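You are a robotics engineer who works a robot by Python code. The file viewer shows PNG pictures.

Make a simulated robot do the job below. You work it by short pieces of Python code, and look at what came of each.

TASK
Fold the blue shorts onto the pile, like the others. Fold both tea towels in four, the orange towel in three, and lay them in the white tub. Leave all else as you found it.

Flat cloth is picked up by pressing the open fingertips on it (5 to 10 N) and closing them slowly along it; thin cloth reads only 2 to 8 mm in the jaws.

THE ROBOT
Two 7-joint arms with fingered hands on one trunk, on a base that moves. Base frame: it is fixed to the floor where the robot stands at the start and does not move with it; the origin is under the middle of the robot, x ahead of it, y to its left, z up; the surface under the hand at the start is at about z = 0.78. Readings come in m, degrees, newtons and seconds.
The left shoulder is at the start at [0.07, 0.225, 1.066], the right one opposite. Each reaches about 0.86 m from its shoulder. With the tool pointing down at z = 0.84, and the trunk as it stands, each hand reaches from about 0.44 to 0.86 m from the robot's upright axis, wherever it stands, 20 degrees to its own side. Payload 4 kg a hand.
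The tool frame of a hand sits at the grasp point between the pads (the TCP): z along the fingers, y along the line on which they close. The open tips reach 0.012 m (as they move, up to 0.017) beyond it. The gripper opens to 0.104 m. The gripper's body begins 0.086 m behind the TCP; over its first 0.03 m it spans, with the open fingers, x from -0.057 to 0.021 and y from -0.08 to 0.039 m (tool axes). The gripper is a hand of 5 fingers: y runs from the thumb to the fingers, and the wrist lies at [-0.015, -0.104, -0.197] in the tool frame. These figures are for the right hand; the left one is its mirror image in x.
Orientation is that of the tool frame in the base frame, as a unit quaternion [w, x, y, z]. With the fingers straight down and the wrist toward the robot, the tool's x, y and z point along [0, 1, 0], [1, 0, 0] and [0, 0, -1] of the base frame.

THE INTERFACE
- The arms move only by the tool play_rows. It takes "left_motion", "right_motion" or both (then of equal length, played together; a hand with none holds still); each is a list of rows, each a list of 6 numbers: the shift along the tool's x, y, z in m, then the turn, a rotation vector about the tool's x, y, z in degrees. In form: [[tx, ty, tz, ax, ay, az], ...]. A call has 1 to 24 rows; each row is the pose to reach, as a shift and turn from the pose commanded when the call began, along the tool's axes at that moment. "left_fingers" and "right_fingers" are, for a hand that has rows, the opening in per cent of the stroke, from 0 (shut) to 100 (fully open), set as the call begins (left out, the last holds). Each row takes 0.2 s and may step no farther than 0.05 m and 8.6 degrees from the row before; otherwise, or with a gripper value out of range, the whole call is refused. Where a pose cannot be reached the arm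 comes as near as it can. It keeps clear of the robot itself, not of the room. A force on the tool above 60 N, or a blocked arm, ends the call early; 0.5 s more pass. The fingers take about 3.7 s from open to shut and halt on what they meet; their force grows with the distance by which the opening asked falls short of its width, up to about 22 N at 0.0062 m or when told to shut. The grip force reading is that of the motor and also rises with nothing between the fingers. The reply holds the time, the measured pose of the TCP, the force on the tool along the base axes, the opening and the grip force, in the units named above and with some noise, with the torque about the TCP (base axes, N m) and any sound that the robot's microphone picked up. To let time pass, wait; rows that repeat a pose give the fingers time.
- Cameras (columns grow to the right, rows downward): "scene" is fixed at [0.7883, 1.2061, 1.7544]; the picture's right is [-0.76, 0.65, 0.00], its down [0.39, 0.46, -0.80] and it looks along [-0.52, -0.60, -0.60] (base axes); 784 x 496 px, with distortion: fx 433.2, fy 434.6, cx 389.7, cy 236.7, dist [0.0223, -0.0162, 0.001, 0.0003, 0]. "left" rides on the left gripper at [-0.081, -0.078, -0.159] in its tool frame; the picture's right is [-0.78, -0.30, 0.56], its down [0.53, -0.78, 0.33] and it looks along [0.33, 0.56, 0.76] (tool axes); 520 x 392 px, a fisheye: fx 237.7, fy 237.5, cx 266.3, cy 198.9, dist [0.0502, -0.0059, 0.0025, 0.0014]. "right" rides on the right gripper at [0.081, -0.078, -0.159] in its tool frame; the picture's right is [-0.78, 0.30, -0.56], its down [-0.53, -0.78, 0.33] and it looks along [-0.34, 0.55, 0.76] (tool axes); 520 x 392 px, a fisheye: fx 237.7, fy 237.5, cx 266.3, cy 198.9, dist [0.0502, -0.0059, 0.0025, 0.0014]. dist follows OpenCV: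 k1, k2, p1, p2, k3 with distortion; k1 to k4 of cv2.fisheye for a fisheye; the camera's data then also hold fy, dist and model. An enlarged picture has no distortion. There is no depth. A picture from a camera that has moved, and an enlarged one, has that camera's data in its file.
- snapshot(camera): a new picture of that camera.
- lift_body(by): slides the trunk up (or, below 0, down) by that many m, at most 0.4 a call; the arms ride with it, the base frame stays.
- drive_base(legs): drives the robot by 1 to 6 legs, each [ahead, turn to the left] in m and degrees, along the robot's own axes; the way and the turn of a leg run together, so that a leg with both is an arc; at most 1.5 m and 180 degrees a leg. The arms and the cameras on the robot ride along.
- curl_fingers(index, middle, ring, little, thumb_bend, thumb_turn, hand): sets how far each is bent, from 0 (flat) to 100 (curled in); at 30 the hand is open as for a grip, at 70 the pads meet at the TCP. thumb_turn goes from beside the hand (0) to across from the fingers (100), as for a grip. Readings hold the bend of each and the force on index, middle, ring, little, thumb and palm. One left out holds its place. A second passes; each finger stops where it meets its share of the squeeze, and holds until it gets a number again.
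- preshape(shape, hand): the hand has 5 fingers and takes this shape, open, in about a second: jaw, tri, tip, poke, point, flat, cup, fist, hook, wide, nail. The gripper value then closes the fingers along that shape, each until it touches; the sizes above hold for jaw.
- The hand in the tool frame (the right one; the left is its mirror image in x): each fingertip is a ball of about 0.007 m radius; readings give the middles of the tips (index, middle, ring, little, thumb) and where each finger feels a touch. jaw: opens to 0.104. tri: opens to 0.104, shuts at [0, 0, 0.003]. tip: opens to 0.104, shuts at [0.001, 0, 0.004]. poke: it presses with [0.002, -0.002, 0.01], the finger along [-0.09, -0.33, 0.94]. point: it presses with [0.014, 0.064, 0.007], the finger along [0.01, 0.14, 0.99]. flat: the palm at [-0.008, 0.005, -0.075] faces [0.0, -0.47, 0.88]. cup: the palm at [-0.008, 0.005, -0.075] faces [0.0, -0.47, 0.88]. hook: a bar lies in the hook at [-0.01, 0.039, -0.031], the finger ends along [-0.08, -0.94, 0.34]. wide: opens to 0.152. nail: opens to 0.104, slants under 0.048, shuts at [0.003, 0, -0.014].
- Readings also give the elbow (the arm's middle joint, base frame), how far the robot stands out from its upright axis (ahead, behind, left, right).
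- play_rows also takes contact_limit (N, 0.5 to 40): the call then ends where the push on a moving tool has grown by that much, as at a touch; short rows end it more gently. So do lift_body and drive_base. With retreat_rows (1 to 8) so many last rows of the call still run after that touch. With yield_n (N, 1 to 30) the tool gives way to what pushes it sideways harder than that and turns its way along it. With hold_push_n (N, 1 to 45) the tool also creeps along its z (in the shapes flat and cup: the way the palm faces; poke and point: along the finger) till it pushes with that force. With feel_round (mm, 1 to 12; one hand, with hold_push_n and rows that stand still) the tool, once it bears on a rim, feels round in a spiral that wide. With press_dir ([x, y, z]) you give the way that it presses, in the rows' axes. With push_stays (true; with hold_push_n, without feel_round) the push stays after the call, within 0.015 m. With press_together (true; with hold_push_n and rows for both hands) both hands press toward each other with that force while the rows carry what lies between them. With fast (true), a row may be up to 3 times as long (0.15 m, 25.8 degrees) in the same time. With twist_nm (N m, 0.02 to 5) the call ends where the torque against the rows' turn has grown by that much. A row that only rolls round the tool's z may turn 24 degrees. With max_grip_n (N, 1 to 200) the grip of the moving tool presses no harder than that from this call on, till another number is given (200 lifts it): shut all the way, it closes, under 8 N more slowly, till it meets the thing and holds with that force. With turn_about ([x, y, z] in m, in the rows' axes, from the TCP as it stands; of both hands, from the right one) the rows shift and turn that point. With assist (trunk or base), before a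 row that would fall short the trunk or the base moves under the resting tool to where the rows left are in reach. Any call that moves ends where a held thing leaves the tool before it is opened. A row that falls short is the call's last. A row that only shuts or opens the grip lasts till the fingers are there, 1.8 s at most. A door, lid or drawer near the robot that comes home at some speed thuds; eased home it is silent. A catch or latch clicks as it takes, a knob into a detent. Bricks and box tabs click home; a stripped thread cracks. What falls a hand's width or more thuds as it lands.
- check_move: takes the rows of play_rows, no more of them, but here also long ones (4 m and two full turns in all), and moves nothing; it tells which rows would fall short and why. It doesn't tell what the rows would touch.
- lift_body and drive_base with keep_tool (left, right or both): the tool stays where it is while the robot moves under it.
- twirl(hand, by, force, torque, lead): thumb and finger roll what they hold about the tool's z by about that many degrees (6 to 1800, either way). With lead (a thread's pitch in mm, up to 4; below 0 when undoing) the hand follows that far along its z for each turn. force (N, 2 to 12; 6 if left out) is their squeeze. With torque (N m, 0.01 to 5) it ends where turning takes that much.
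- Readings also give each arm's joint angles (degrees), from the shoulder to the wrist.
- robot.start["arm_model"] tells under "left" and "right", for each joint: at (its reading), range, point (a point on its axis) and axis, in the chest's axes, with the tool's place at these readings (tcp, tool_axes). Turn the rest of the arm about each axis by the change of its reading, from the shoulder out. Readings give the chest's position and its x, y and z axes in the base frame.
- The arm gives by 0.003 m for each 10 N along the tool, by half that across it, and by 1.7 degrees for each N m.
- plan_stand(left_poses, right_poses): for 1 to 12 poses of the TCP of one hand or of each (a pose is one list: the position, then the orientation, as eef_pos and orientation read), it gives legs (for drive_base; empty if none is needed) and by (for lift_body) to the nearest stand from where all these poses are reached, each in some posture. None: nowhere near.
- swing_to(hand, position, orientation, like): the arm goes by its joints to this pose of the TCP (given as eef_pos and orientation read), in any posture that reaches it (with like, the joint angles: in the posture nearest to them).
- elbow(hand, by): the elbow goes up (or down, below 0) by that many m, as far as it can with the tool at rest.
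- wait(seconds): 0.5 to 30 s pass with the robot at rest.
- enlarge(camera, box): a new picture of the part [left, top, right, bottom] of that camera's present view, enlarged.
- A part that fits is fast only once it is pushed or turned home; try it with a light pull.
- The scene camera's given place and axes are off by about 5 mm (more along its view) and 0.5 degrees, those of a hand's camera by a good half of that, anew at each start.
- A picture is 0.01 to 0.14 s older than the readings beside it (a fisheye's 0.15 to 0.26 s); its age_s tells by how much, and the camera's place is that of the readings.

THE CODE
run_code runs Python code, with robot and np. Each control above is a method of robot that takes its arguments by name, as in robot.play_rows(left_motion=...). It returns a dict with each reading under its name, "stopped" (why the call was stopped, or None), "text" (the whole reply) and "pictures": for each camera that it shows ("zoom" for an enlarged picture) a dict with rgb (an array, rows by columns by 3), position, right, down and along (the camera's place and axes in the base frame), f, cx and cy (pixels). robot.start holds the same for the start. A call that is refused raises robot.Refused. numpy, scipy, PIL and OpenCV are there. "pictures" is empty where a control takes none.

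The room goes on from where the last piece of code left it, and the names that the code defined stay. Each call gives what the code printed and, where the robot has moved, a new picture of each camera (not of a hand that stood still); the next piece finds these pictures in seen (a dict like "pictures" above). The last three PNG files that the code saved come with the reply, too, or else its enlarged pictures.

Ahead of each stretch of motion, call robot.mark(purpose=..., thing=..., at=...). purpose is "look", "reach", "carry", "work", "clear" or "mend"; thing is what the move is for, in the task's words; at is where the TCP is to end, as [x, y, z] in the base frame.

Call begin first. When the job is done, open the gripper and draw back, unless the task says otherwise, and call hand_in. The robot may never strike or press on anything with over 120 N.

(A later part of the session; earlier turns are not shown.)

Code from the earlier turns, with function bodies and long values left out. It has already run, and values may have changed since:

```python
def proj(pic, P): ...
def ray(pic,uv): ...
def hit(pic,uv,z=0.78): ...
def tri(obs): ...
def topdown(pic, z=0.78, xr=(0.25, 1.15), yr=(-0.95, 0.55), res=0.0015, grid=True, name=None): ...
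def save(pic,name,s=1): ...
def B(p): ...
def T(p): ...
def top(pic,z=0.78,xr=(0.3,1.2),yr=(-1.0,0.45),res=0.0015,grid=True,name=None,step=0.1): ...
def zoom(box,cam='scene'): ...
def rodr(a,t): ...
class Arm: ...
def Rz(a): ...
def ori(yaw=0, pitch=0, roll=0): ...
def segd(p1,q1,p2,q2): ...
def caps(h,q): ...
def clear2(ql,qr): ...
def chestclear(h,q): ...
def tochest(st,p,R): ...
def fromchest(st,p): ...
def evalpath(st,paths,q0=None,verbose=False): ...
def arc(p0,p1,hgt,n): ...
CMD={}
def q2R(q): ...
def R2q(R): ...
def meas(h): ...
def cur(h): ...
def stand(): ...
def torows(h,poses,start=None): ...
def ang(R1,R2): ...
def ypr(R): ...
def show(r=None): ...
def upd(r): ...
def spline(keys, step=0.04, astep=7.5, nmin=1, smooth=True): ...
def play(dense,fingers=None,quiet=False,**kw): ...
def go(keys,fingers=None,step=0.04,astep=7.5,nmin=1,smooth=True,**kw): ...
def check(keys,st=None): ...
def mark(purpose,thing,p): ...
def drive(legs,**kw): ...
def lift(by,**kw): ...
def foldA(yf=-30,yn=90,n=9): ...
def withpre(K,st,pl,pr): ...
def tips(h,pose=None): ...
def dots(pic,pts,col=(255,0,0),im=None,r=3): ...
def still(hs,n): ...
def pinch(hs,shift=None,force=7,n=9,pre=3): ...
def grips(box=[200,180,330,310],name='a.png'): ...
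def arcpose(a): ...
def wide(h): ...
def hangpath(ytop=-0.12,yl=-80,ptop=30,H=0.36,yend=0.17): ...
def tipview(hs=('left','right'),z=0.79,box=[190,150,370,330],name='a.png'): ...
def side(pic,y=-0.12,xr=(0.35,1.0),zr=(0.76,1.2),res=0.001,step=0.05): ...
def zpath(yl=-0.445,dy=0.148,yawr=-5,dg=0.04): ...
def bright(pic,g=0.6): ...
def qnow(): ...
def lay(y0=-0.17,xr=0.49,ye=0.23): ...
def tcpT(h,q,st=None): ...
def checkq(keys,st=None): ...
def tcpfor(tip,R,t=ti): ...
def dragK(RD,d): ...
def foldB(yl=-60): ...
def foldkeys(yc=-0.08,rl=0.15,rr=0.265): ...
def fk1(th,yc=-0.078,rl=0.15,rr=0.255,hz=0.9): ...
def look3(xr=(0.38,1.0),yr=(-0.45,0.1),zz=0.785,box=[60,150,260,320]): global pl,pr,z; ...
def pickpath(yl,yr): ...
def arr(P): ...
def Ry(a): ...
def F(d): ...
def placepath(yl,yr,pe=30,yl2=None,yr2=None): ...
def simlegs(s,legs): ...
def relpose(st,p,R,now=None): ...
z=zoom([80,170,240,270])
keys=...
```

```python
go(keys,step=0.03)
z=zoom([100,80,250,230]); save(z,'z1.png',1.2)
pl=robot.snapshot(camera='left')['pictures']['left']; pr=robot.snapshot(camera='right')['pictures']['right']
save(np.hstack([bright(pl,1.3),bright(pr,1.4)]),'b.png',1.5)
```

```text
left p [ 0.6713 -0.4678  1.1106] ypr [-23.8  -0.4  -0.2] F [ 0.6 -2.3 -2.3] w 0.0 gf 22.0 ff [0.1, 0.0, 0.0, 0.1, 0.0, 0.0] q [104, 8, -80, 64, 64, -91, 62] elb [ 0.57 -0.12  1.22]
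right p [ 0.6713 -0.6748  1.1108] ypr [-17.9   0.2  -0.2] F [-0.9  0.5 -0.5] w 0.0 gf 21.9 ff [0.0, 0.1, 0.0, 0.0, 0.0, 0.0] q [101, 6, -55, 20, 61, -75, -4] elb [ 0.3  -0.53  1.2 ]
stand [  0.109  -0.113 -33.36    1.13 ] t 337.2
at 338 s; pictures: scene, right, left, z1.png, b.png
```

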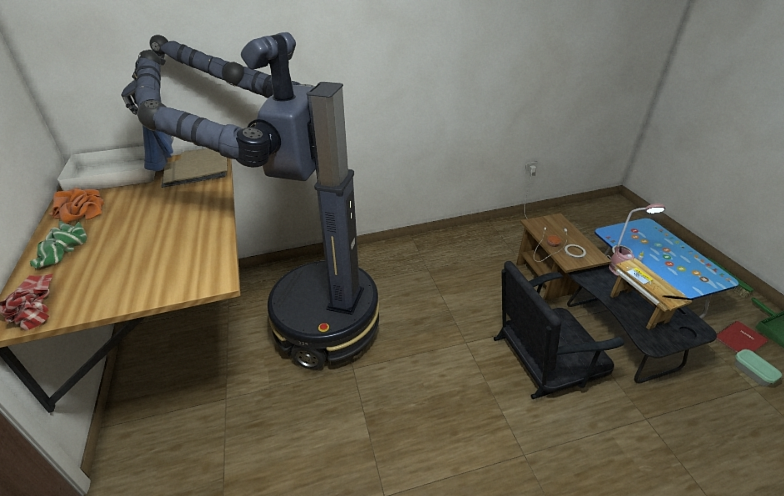

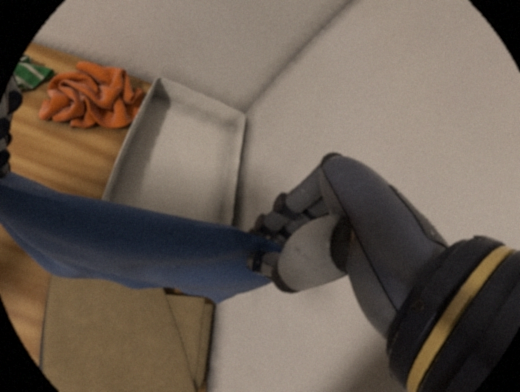

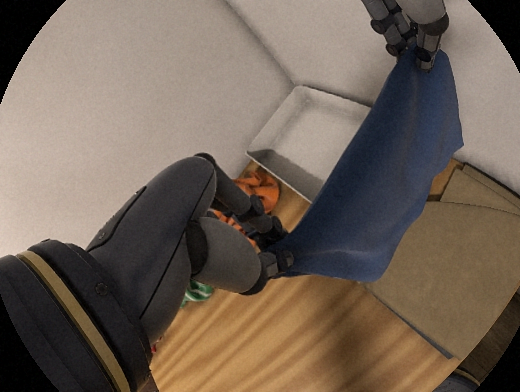

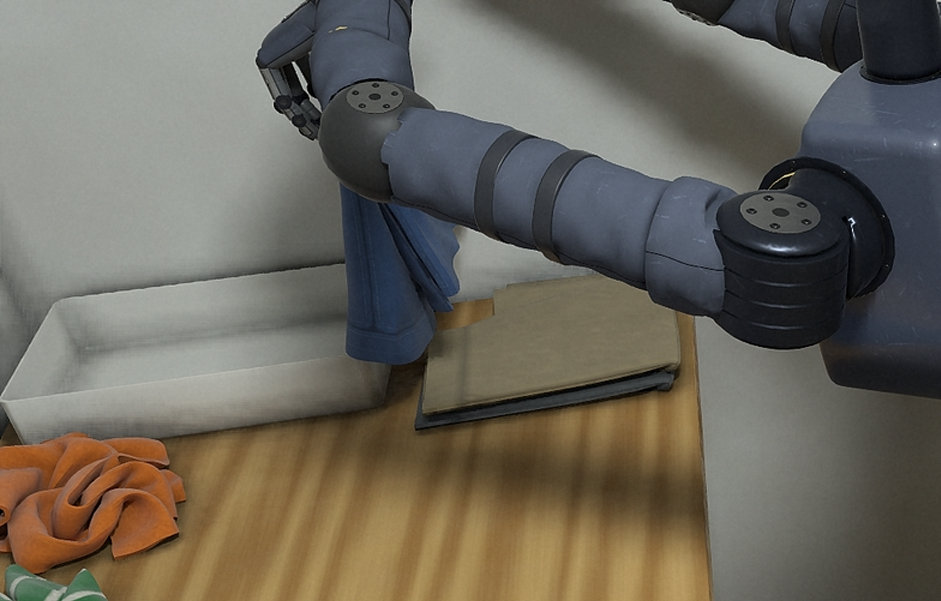

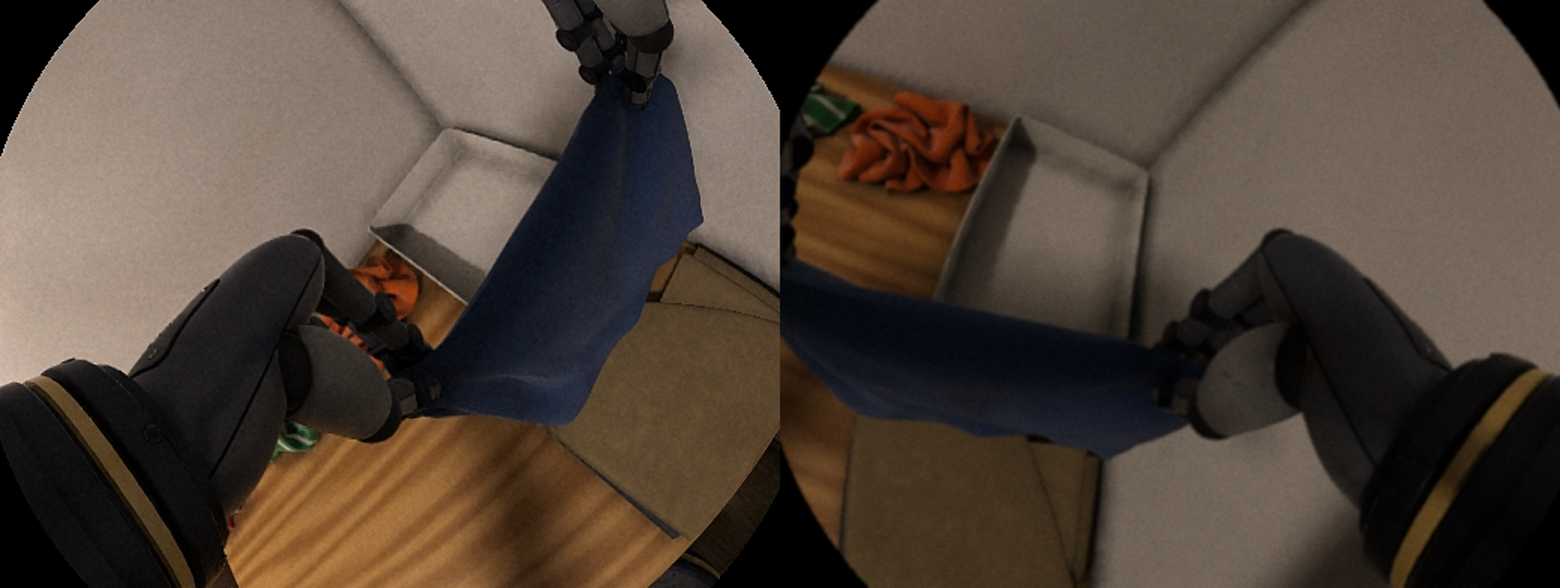

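```python
print(T(tri([(pl,(468.7,148)),(pr,(215,305))])[0] if isinstance(tri([(pl,(468.7,148)),(pr,(215,305))]),tuple) else tri([(pl,(468.7,148)),(pr,(215,305))])))
zl=zoom([300,60,520,330],'left'); zr=zoom([0,190,280,340],'right'); zs=zoom([130,120,190,180])
save(bright(zl,1.5),'a.png',1.3); save(bright(zr,1.7),'b.png',1.5); save(bright(zs,1.2),'c.png',1.3)
```

```text
[ 0.6093 -0.7188  0.9269]
at 340 s; pictures: a.png, b.png, c.png
```

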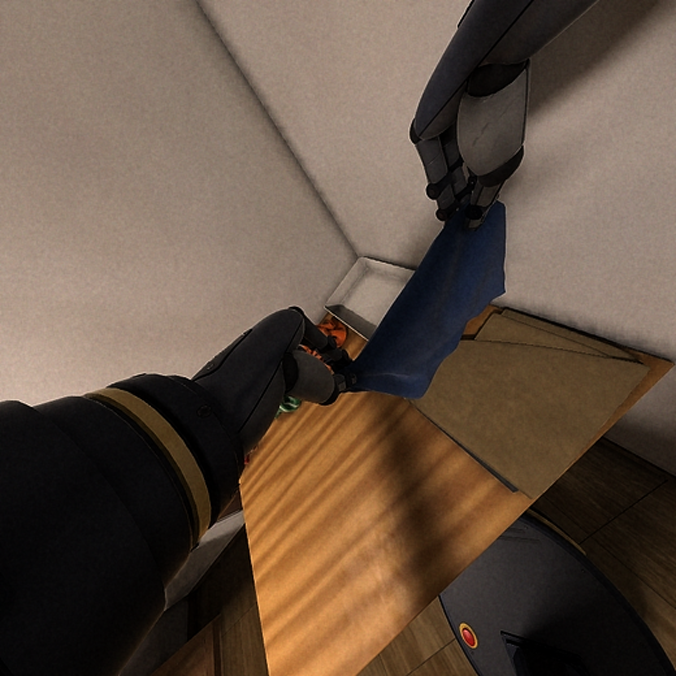

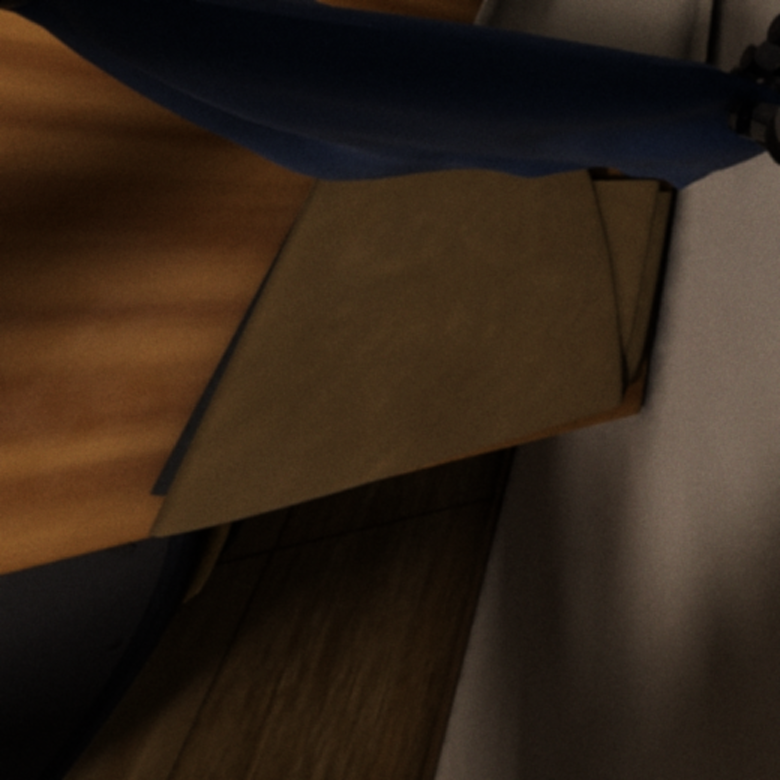

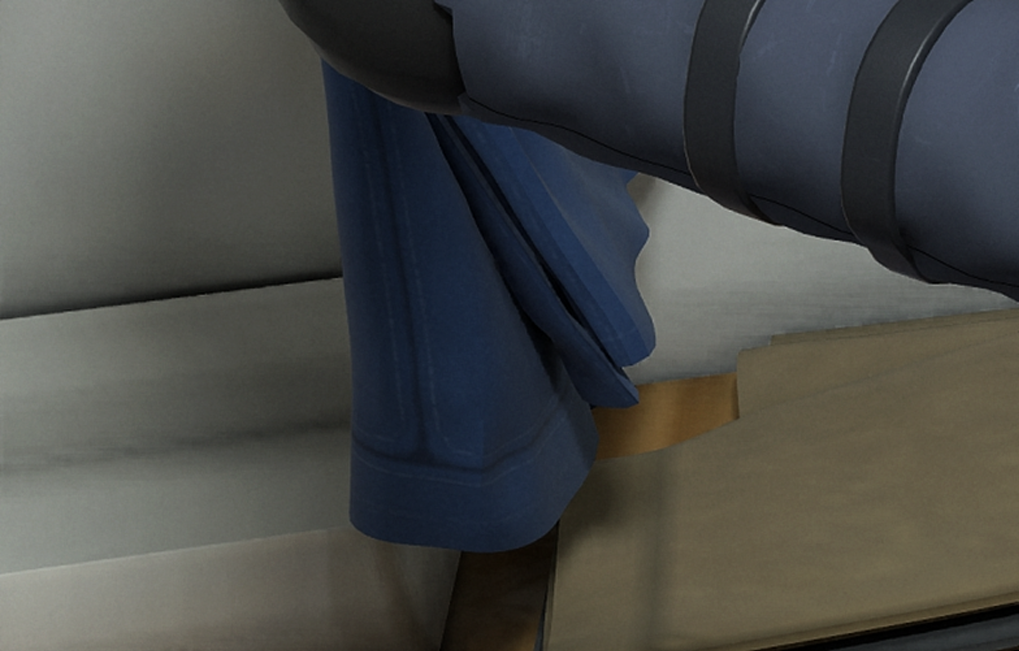

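```python
def dk(K):
    return {'left':[((x,-0.468,z),ori(yl,p)) for x,z,p,yl,yr in K],'right':[((x,-0.675,z),ori(yr,p)) for x,z,p,yl,yr in K]}
K1=[(0.695,1.10,14,-22,-17),(0.69,1.07,22,-20,-16),(0.66,1.035,27,-20,-16)]
K2=[(0.62,1.0,30,-20,-16),(0.55,0.94,32,-22,-18),(0.48,0.885,33,-24,-19),(0.44,0.85,35,-25,-20)]
print(checkq(dk(K1+K2)))
QN=qnow(); print(F(evalpath(stand(),arr(dk(K1+K2)),verbose=True)))
```

```text
(True, '')
0 left [103.  13. -84.  76.  51. -86.  72.] 0.0001 [ 0.59 -0.1   1.2 ]
0 right [ 90.  16. -54.  45.  57. -64.   7.] 0.0001 [ 0.27 -0.58  1.14]
1 left [ 99.  14. -87.  84.  39. -88.  82.] 0.0001 [ 0.59 -0.09  1.18]
1 right [ 82.  23. -54.  61.  53. -56.  14.] 0.0 [ 0.24 -0.61  1.1 ]
2 left [ 94.  13. -89.  92.  30. -93.  89.] 0.0001 [ 0.59 -0.1   1.15]
2 right [ 73.  32. -53.  75.  47. -51.  21.] 0.0 [ 0.19 -0.63  1.06]
3 left [ 88.  10. -90.  97.  22. -99.  94.] 0.0002 [ 0.59 -0.11  1.12]
3 right [ 64.  40. -52.  87.  42. -46.  26.] 0.0 [ 0.14 -0.64  1.03]
4 left [  76.    5.  -91.  102.    8. -108.   96.] 0.0 [ 0.56 -0.13  1.05]
4 right [ 49.  50. -48. 101.  32. -40.  37.] 0.0 [ 0.06 -0.64  0.99]
5 left [  61.   -1.  -90.  102.  -10. -112.   91.] 0.0 [ 0.52 -0.15  0.97]
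5 right [ 32.  59. -42. 110.  21. -32.  47.] 0.0 [-0.02 -0.63  0.98]
6 left [  43.   -5.  -85.   99.  -31. -108.   81.] 0.0 [ 0.45 -0.13  0.89]
6 right [ 16.  62. -33. 112.   8. -26.  56.] 0.0 [-0.06 -0.61  0.97]
{'err': 0.0002, 'arms': 0.022, 'chest': 0.008, 'margin': 3.0, 'elb_y': -0.64, 'elb_z': 0.89}
at 340 s; pictures: scene
```

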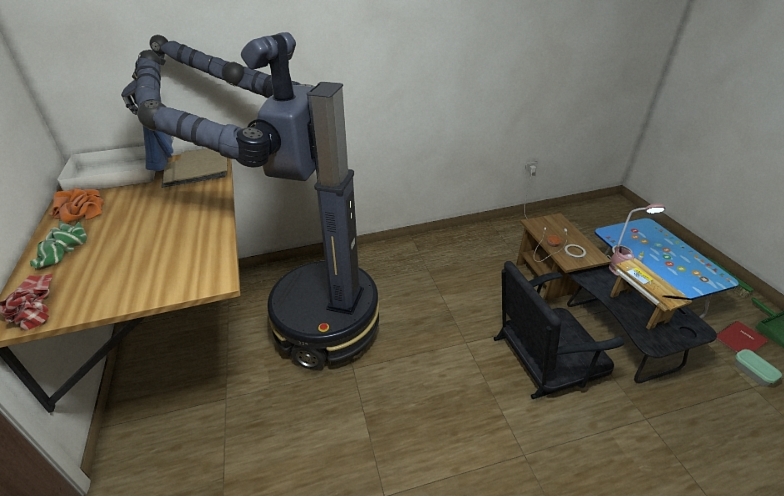

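```python
go(dk(K1),step=0.02,astep=5)
zs=zoom([130,115,220,195]); save(bright(zs,1.2),'c.png',1.3)
pl=robot.snapshot(camera='left')['pictures']['left']; pr=robot.snapshot(camera='right')['pictures']['right']
save(np.hstack([bright(pl,1.3),bright(pr,1.5)]),'b.png',1.5)
```

```text
left p [ 0.661  -0.4683  1.0309] ypr [-20.1  26.4  -0.1] F [ 3.  -1.9  0.7] w 0.0 gf 22.2 ff [0.0, 0.0, 0.1, 0.0, 0.1, 0.0] q [97, 13, -94, 92, 34, -90, 93] elb [ 0.59 -0.1   1.17]
right p [ 0.6607 -0.6757  1.0322] ypr [-15.9  26.8  -0.2] F [-1.   0.7  0.3] w 0.0 gf 21.9 ff [0.0, 0.0, 0.1, 0.0, 0.0, 0.0] q [74, 32, -55, 75, 48, -50, 21] elb [ 0.19 -0.63  1.06]
stand [  0.109  -0.114 -33.36    1.131] t 343.0
at 344 s; pictures: scene, right, left, c.png, b.png
```

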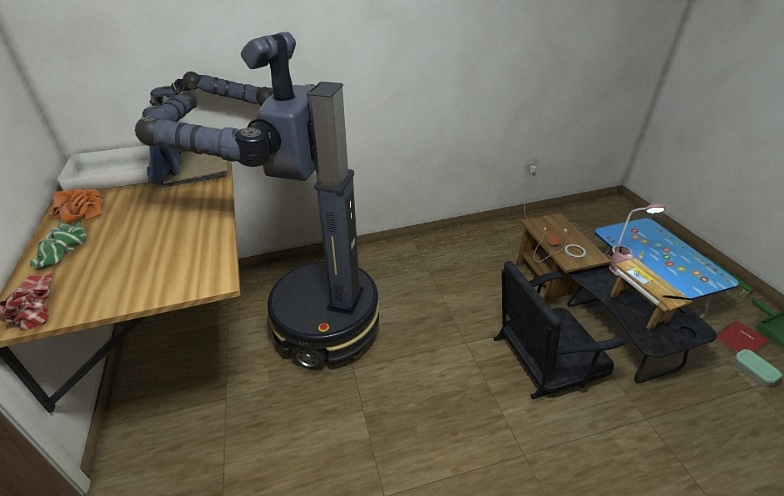

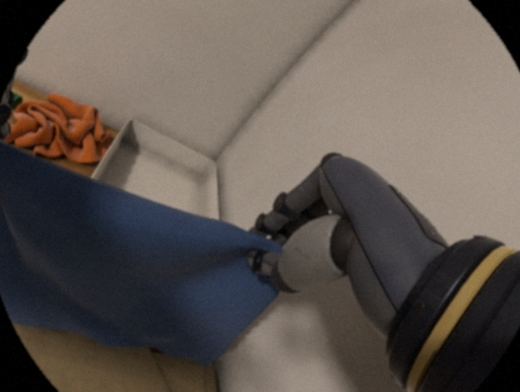

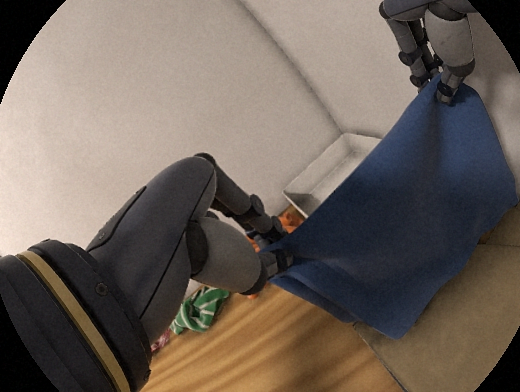

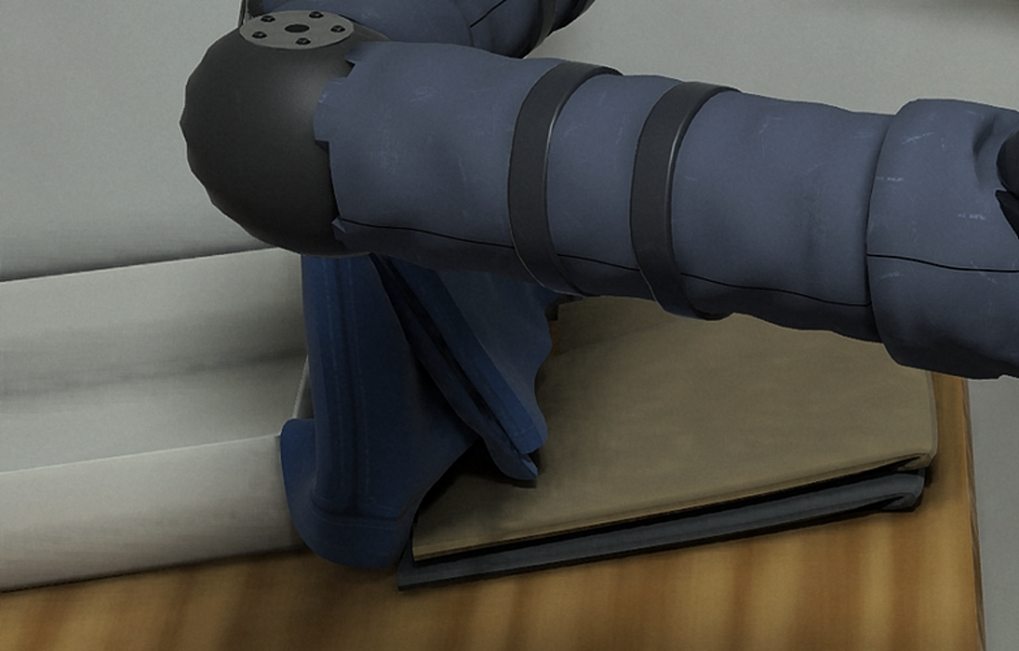

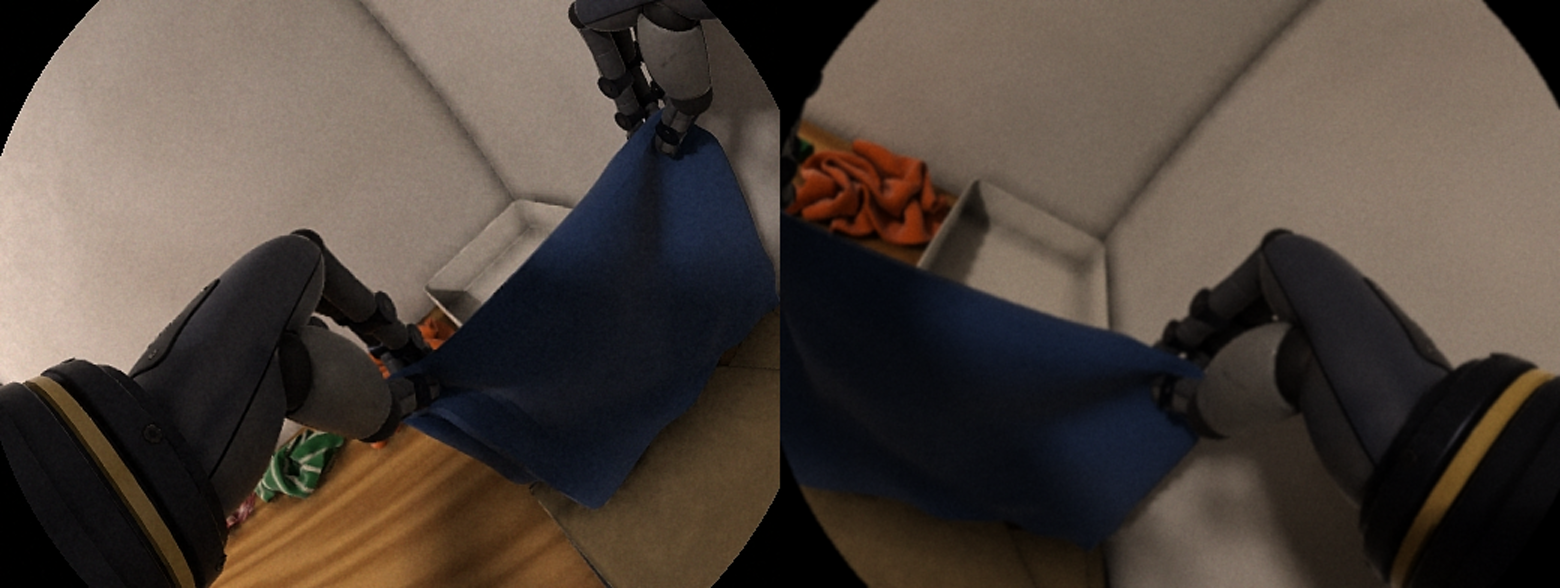

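```python
r=tri([(pl,(397,338)),(zs,(530/1.3,452/1.3))]); print(T(r[0]),r[1])
r=tri([(pl,(517,203)),(pr,(206,365))]); print(T(r[0]),r[1])
r=tri([(pl,(478,243)),(pr,(155,349))]); print(T(r[0]),r[1])
print(T(hit(zs,(535/1.3,482/1.3),0.83)),T(hit(zs,(365/1.3,568/1.3),0.783)),T(hit(zs,(413/1.3,557/1.3),0.805)),T(hit(zs,(933/1.3,458/1.3),0.812)))
```

```text
[ 0.6145 -0.4897  0.8321] [np.float64(0.0032979276531039277), np.float64(0.0032979276531040743)]
[ 0.602  -0.7318  0.8271] [np.float64(0.004003147882813035), np.float64(0.004003147882813047)]
[ 0.6328 -0.6724  0.783 ] [np.float64(0.0005528620542605236), np.float64(0.0005528620542604831)]
[ 0.6146 -0.4602  0.83  ] [ 0.7138 -0.4836  0.783 ] [ 0.6809 -0.4449  0.805 ] [ 0.4159 -0.4556  0.812 ]
at 344 s; pictures: none, as the robot has not moved
```

```python
K2=[(0.652,1.004,28,-20,-16),(0.61,1.002,30,-20,-16),(0.56,0.993,31,-21,-17),(0.505,0.962,32,-22,-18),(0.46,0.91,33,-24,-19)]
print(checkq(dk(K2+[(0.435,0.855,35,-25,-20)])))
go(dk(K2),step=0.02,astep=5)
zs=zoom([140,125,240,200]); save(bright(zs,1.2),'c.png',1.3)
pl=robot.snapshot(camera='left')['pictures']['left']; pr=robot.snapshot(camera='right')['pictures']['right']
save(np.hstack([bright(pl,1.3),bright(pr,1.5)]),'b.png',1.5)
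```

```text
(True, '')
left p [ 0.4611 -0.4687  0.9066] ypr [-23.7  32.8  -0.5] F [ 3.3 -0.3 -0.1] w 0.0 gf 22.1 ff [0.0, 0.1, 0.1, 0.0, 0.0, 0.0] q [80, -6, -103, 104, 15, -115, 112] elb [ 0.53 -0.18  1.07]
right p [ 0.4604 -0.6764  0.9069] ypr [-19.   32.9  -0.2] F [0.9 0.8 0.2] w 0.0 gf 22.5 ff [0.0, 0.0, 0.1, 0.0, 0.0, 0.0] q [34, 66, -44, 114, 22, -33, 51] elb [-0.04 -0.64  1.01]
stand [  0.109  -0.113 -33.36    1.13 ] t 347.2
at 348 s; pictures: scene, right, left, c.png, b.png
```

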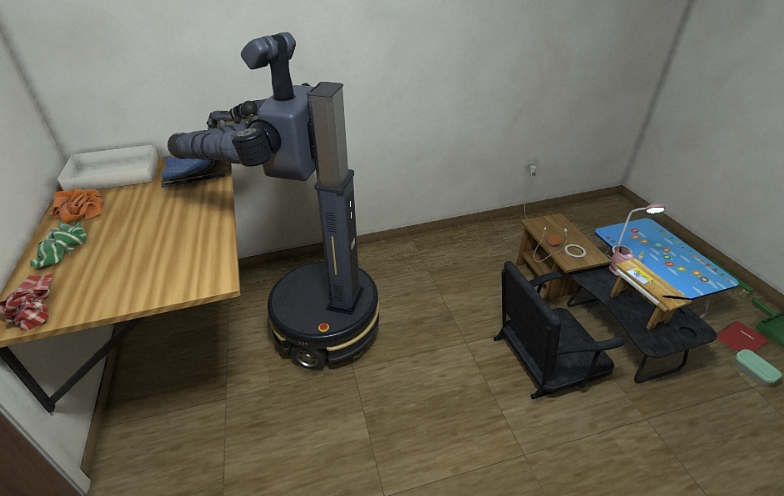

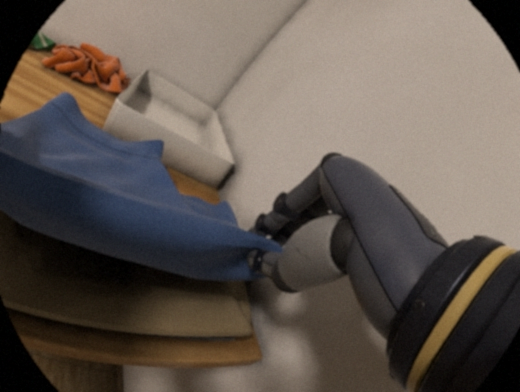

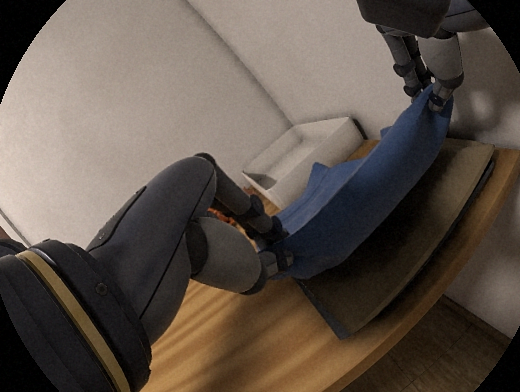

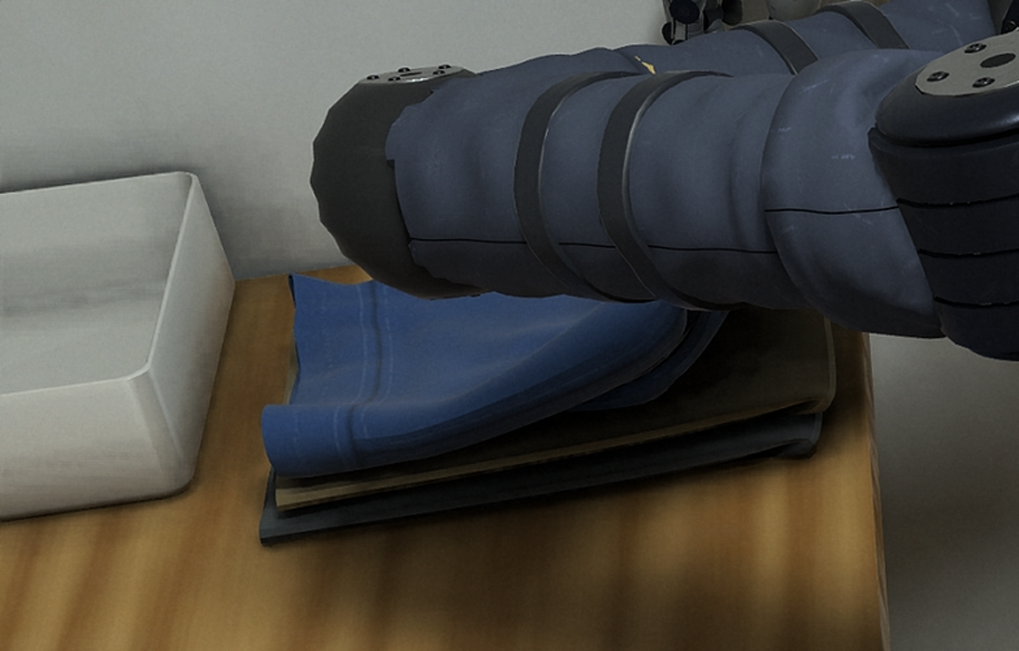

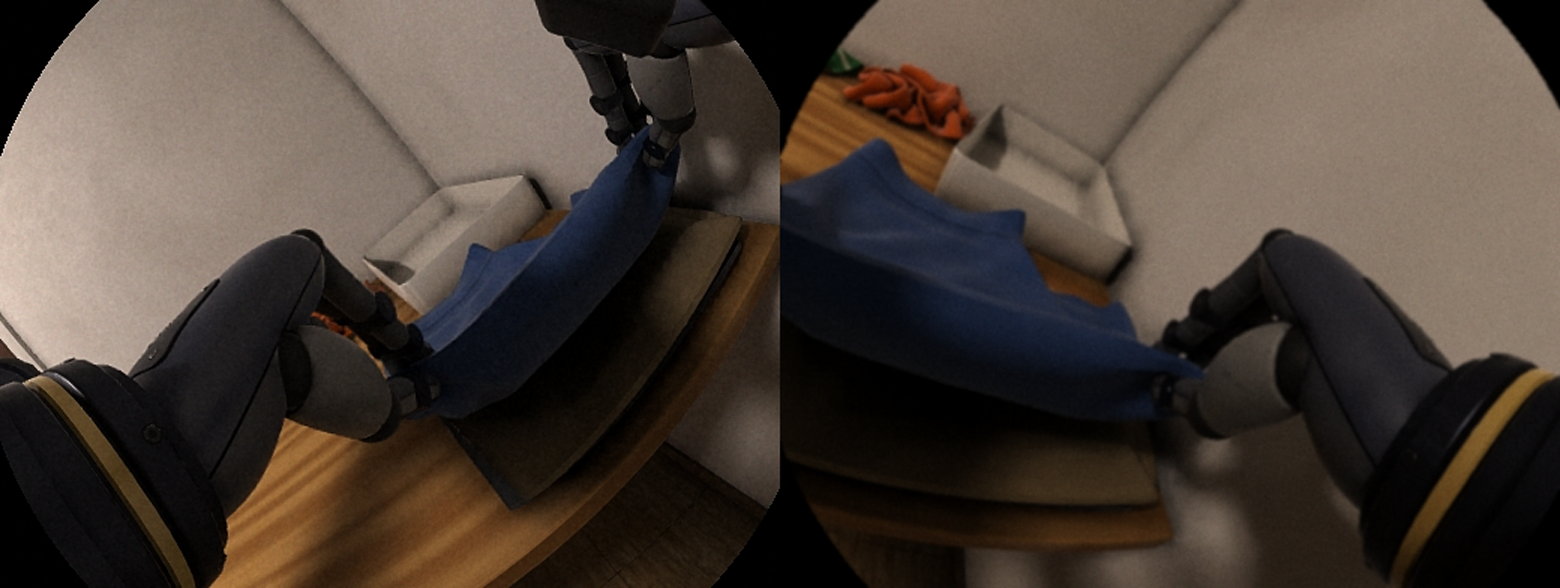

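```python
K3=[(0.442,0.878,33,-25,-19),(0.434,0.848,33,-26,-20)]
print(checkq(dk(K3)))
go(dk(K3),step=0.02,astep=5)
zs=zoom([140,125,240,200]); save(bright(zs,1.2),'c.png',1.3)
pl=robot.snapshot(camera='left')['pictures']['left']; pr=robot.snapshot(camera='right')['pictures']['right']
save(np.hstack([bright(pl,1.3),bright(pr,1.5)]),'b.png',1.5)
```

```text
(True, '')
left p [ 0.4346 -0.4684  0.8455] ypr [-25.7  32.7  -0.2] F [ 1.8 -1.9  2.5] w 0.0 gf 21.8 ff [0.1, 0.0, 0.0, 0.1, 0.0, 0.0] q [68, -7, -106, 100, 3, -114, 109] elb [ 0.51 -0.18  1.  ]
right p [ 0.4346 -0.6756  0.8451] ypr [-19.9  32.8  -0.1] F [-0.5 -0.5  0.3] w 0.0 gf 21.4 ff [0.0, 0.0, 0.0, 0.0, 0.1, 0.0] q [20, 65, -39, 112, 8, -27, 59] elb [-0.06 -0.62  0.99]
stand [  0.108  -0.113 -33.363   1.129] t 349.4
at 350 s; pictures: scene, right, left, c.png, b.png
```

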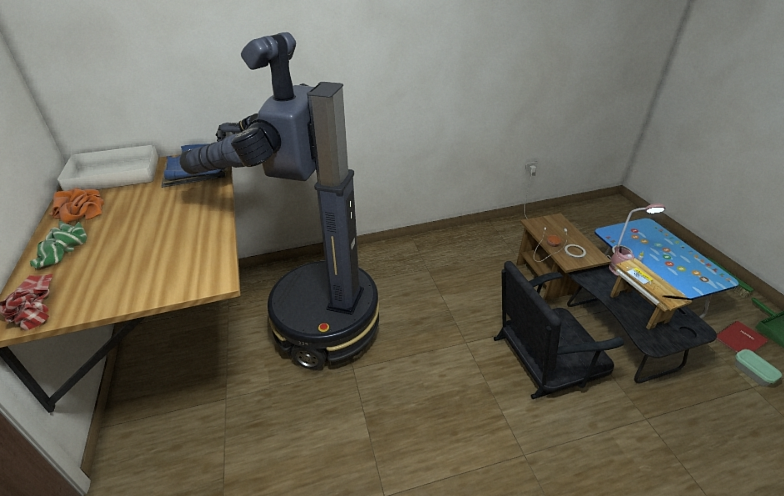

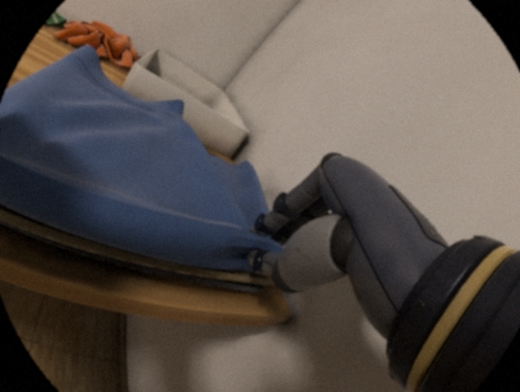

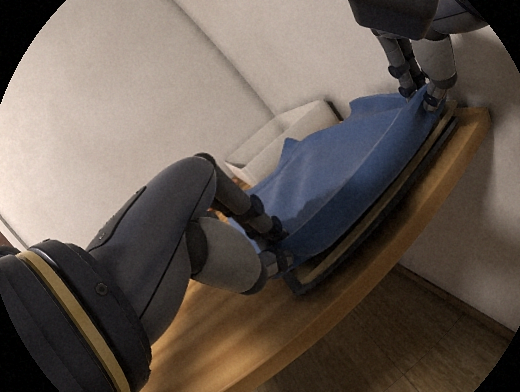

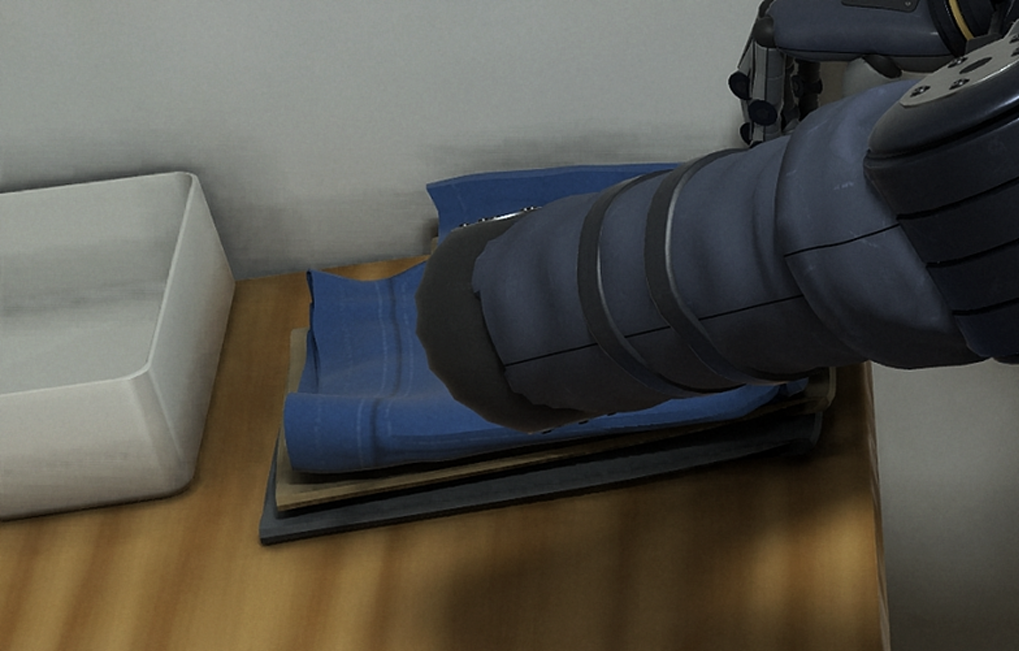

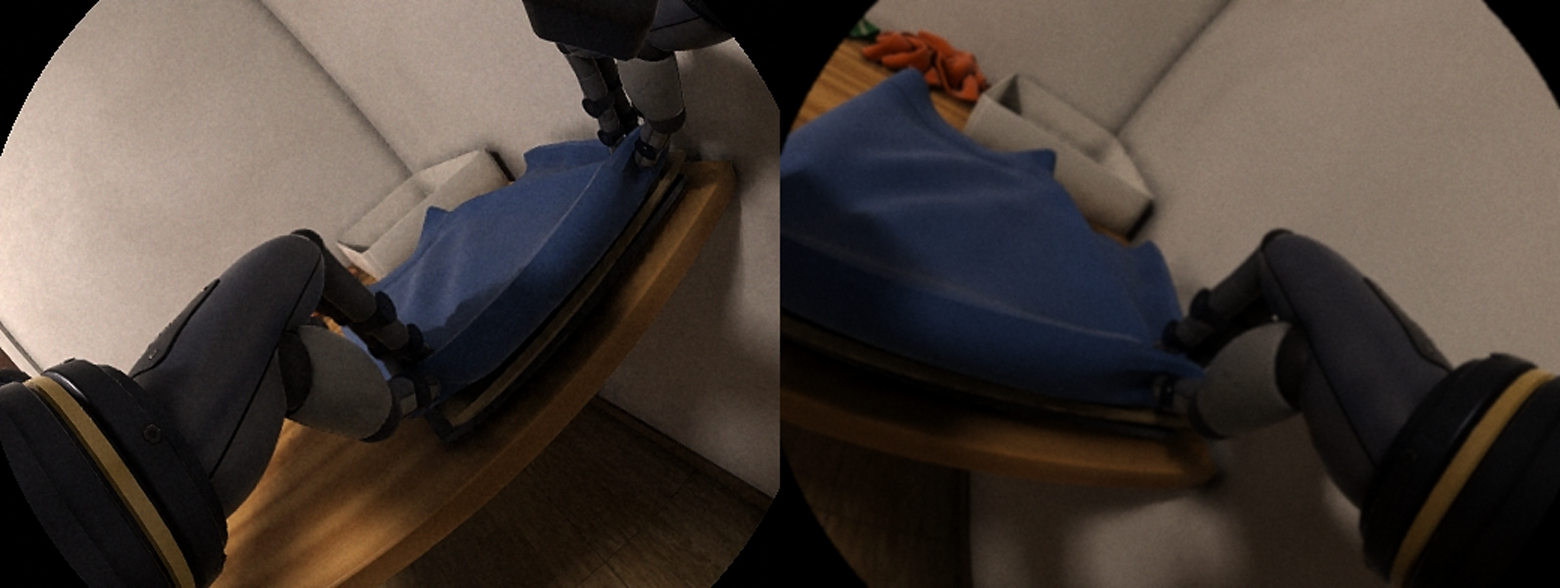

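```python
mark('clear','blue shorts',(0.6,-0.2,1.0))
play(still(['left','right'],5),fingers={'left':28,'right':28},quiet=True)
keys={'left':[((0.42,-0.466,0.88),ori(-26,32)),((0.44,-0.44,0.95),ori(-26,24)),((0.54,-0.30,1.0),ori(-24,14)),((0.62,-0.15,1.02),ori(-20,10))],
      'right':[((0.42,-0.673,0.88),ori(-20,32)),((0.44,-0.66,0.95),ori(-20,24)),((0.53,-0.58,1.0),ori(-16,14)),((0.60,-0.47,1.02),ori(-10,10))]}
print(checkq(keys))
go(keys,fingers={'left':45,'right':45},step=0.035)
zs=zoom([140,125,240,200]); save(bright(zs,1.2),'c.png',1.3)
pl=robot.snapshot(camera='left')['pictures']['left']; pr=robot.snapshot(camera='right')['pictures']['right']
save(np.hstack([top(pl,0.83,(0.36,0.8),(-0.8,-0.38),0.001,step=0.05),top(pr,0.83,(0.36,0.8),(-0.8,-0.38),0.001,step=0.05)]),'b.png',1.3)
```

```text
(True, '')
left p [ 0.6216 -0.1492  1.0152] ypr [-20.    9.7  -0.3] F [ 2.2 -1.4  2. ] w 0.0462 gf 0.1 ff [0.0, 0.1, 0.0, 0.0, 0.1, 0.0] q [112, 69, -99, 141, 58, -87, 86] elb [0.56 0.22 1.18]
right p [ 0.6007 -0.4702  1.0163] ypr [-10.    9.9  -0.1] F [-0.8 -0.7  0.5] w 0.0439 gf 0.0 ff [0.1, 0.0, 0.0, 0.0, 0.0, 0.0] q [74, 24, -57, 100, 47, -82, 39] elb [ 0.23 -0.6   1.05]
stand [  0.108  -0.113 -33.363   1.13 ] t 355.6
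at 356 s; pictures: scene, right, left, c.png, b.png
```

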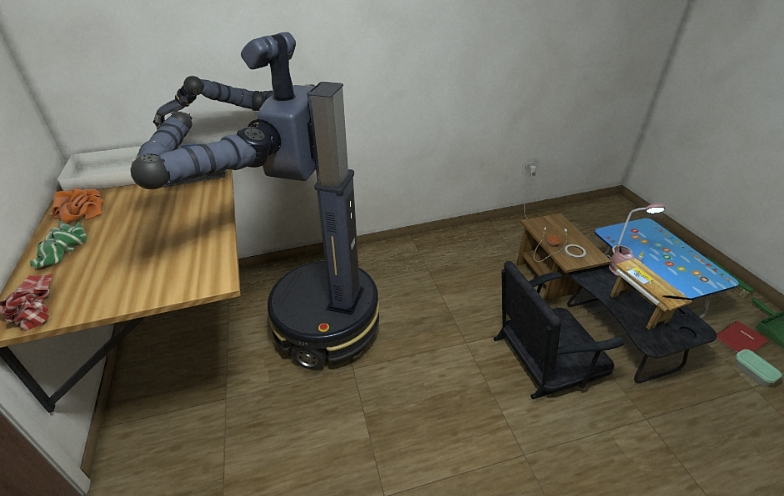

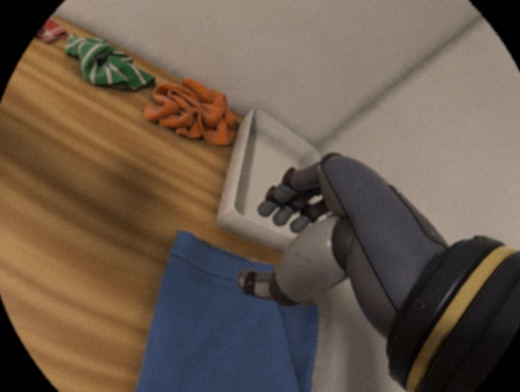

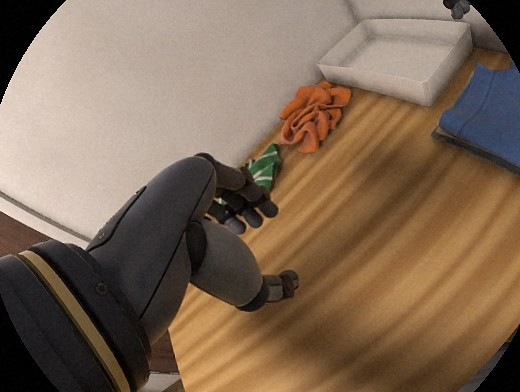

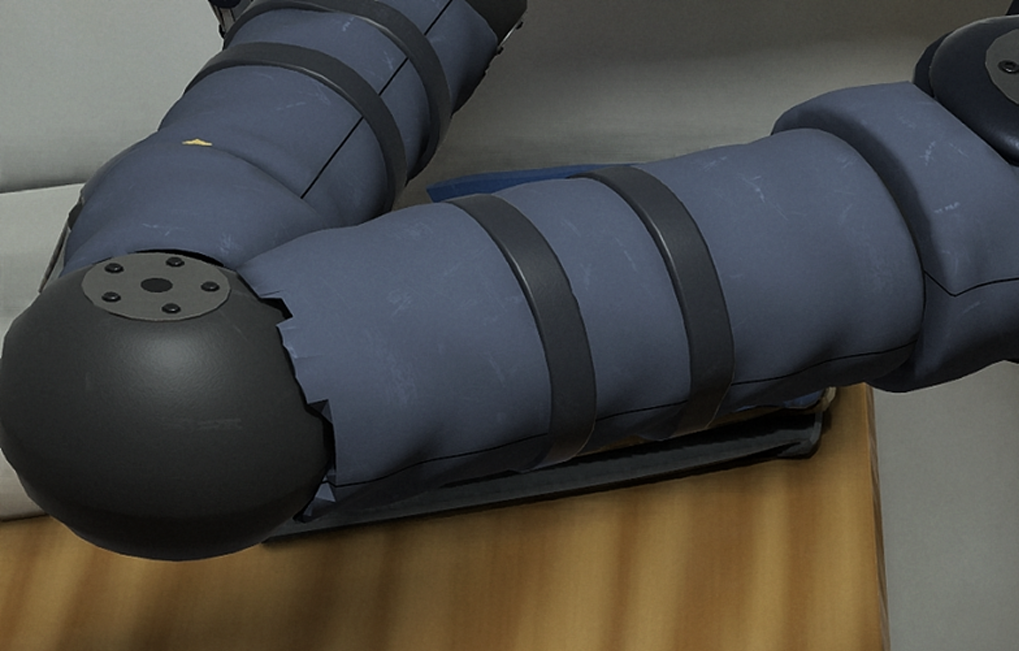

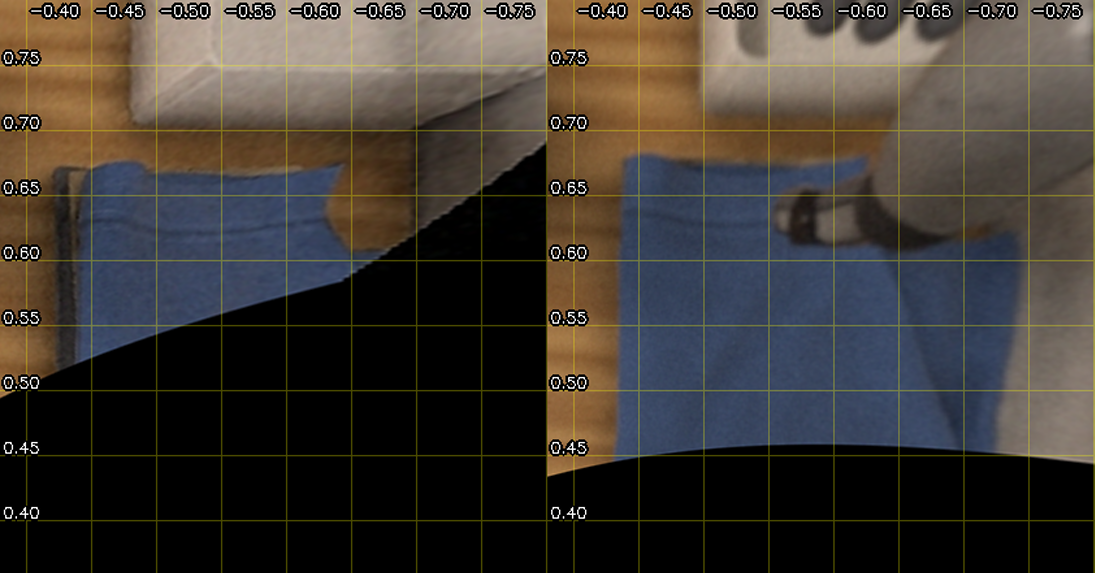

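```python
zg=zoom([22,215,95,275]); zo=zoom([45,180,110,228]); zr_=zoom([0,268,66,335])
save(zg,'a.png',1.4); save(zo,'b.png',1.4); save(zr_,'c.png',1.3)
```

```text
at 356 s; pictures: a.png, b.png, c.png
```

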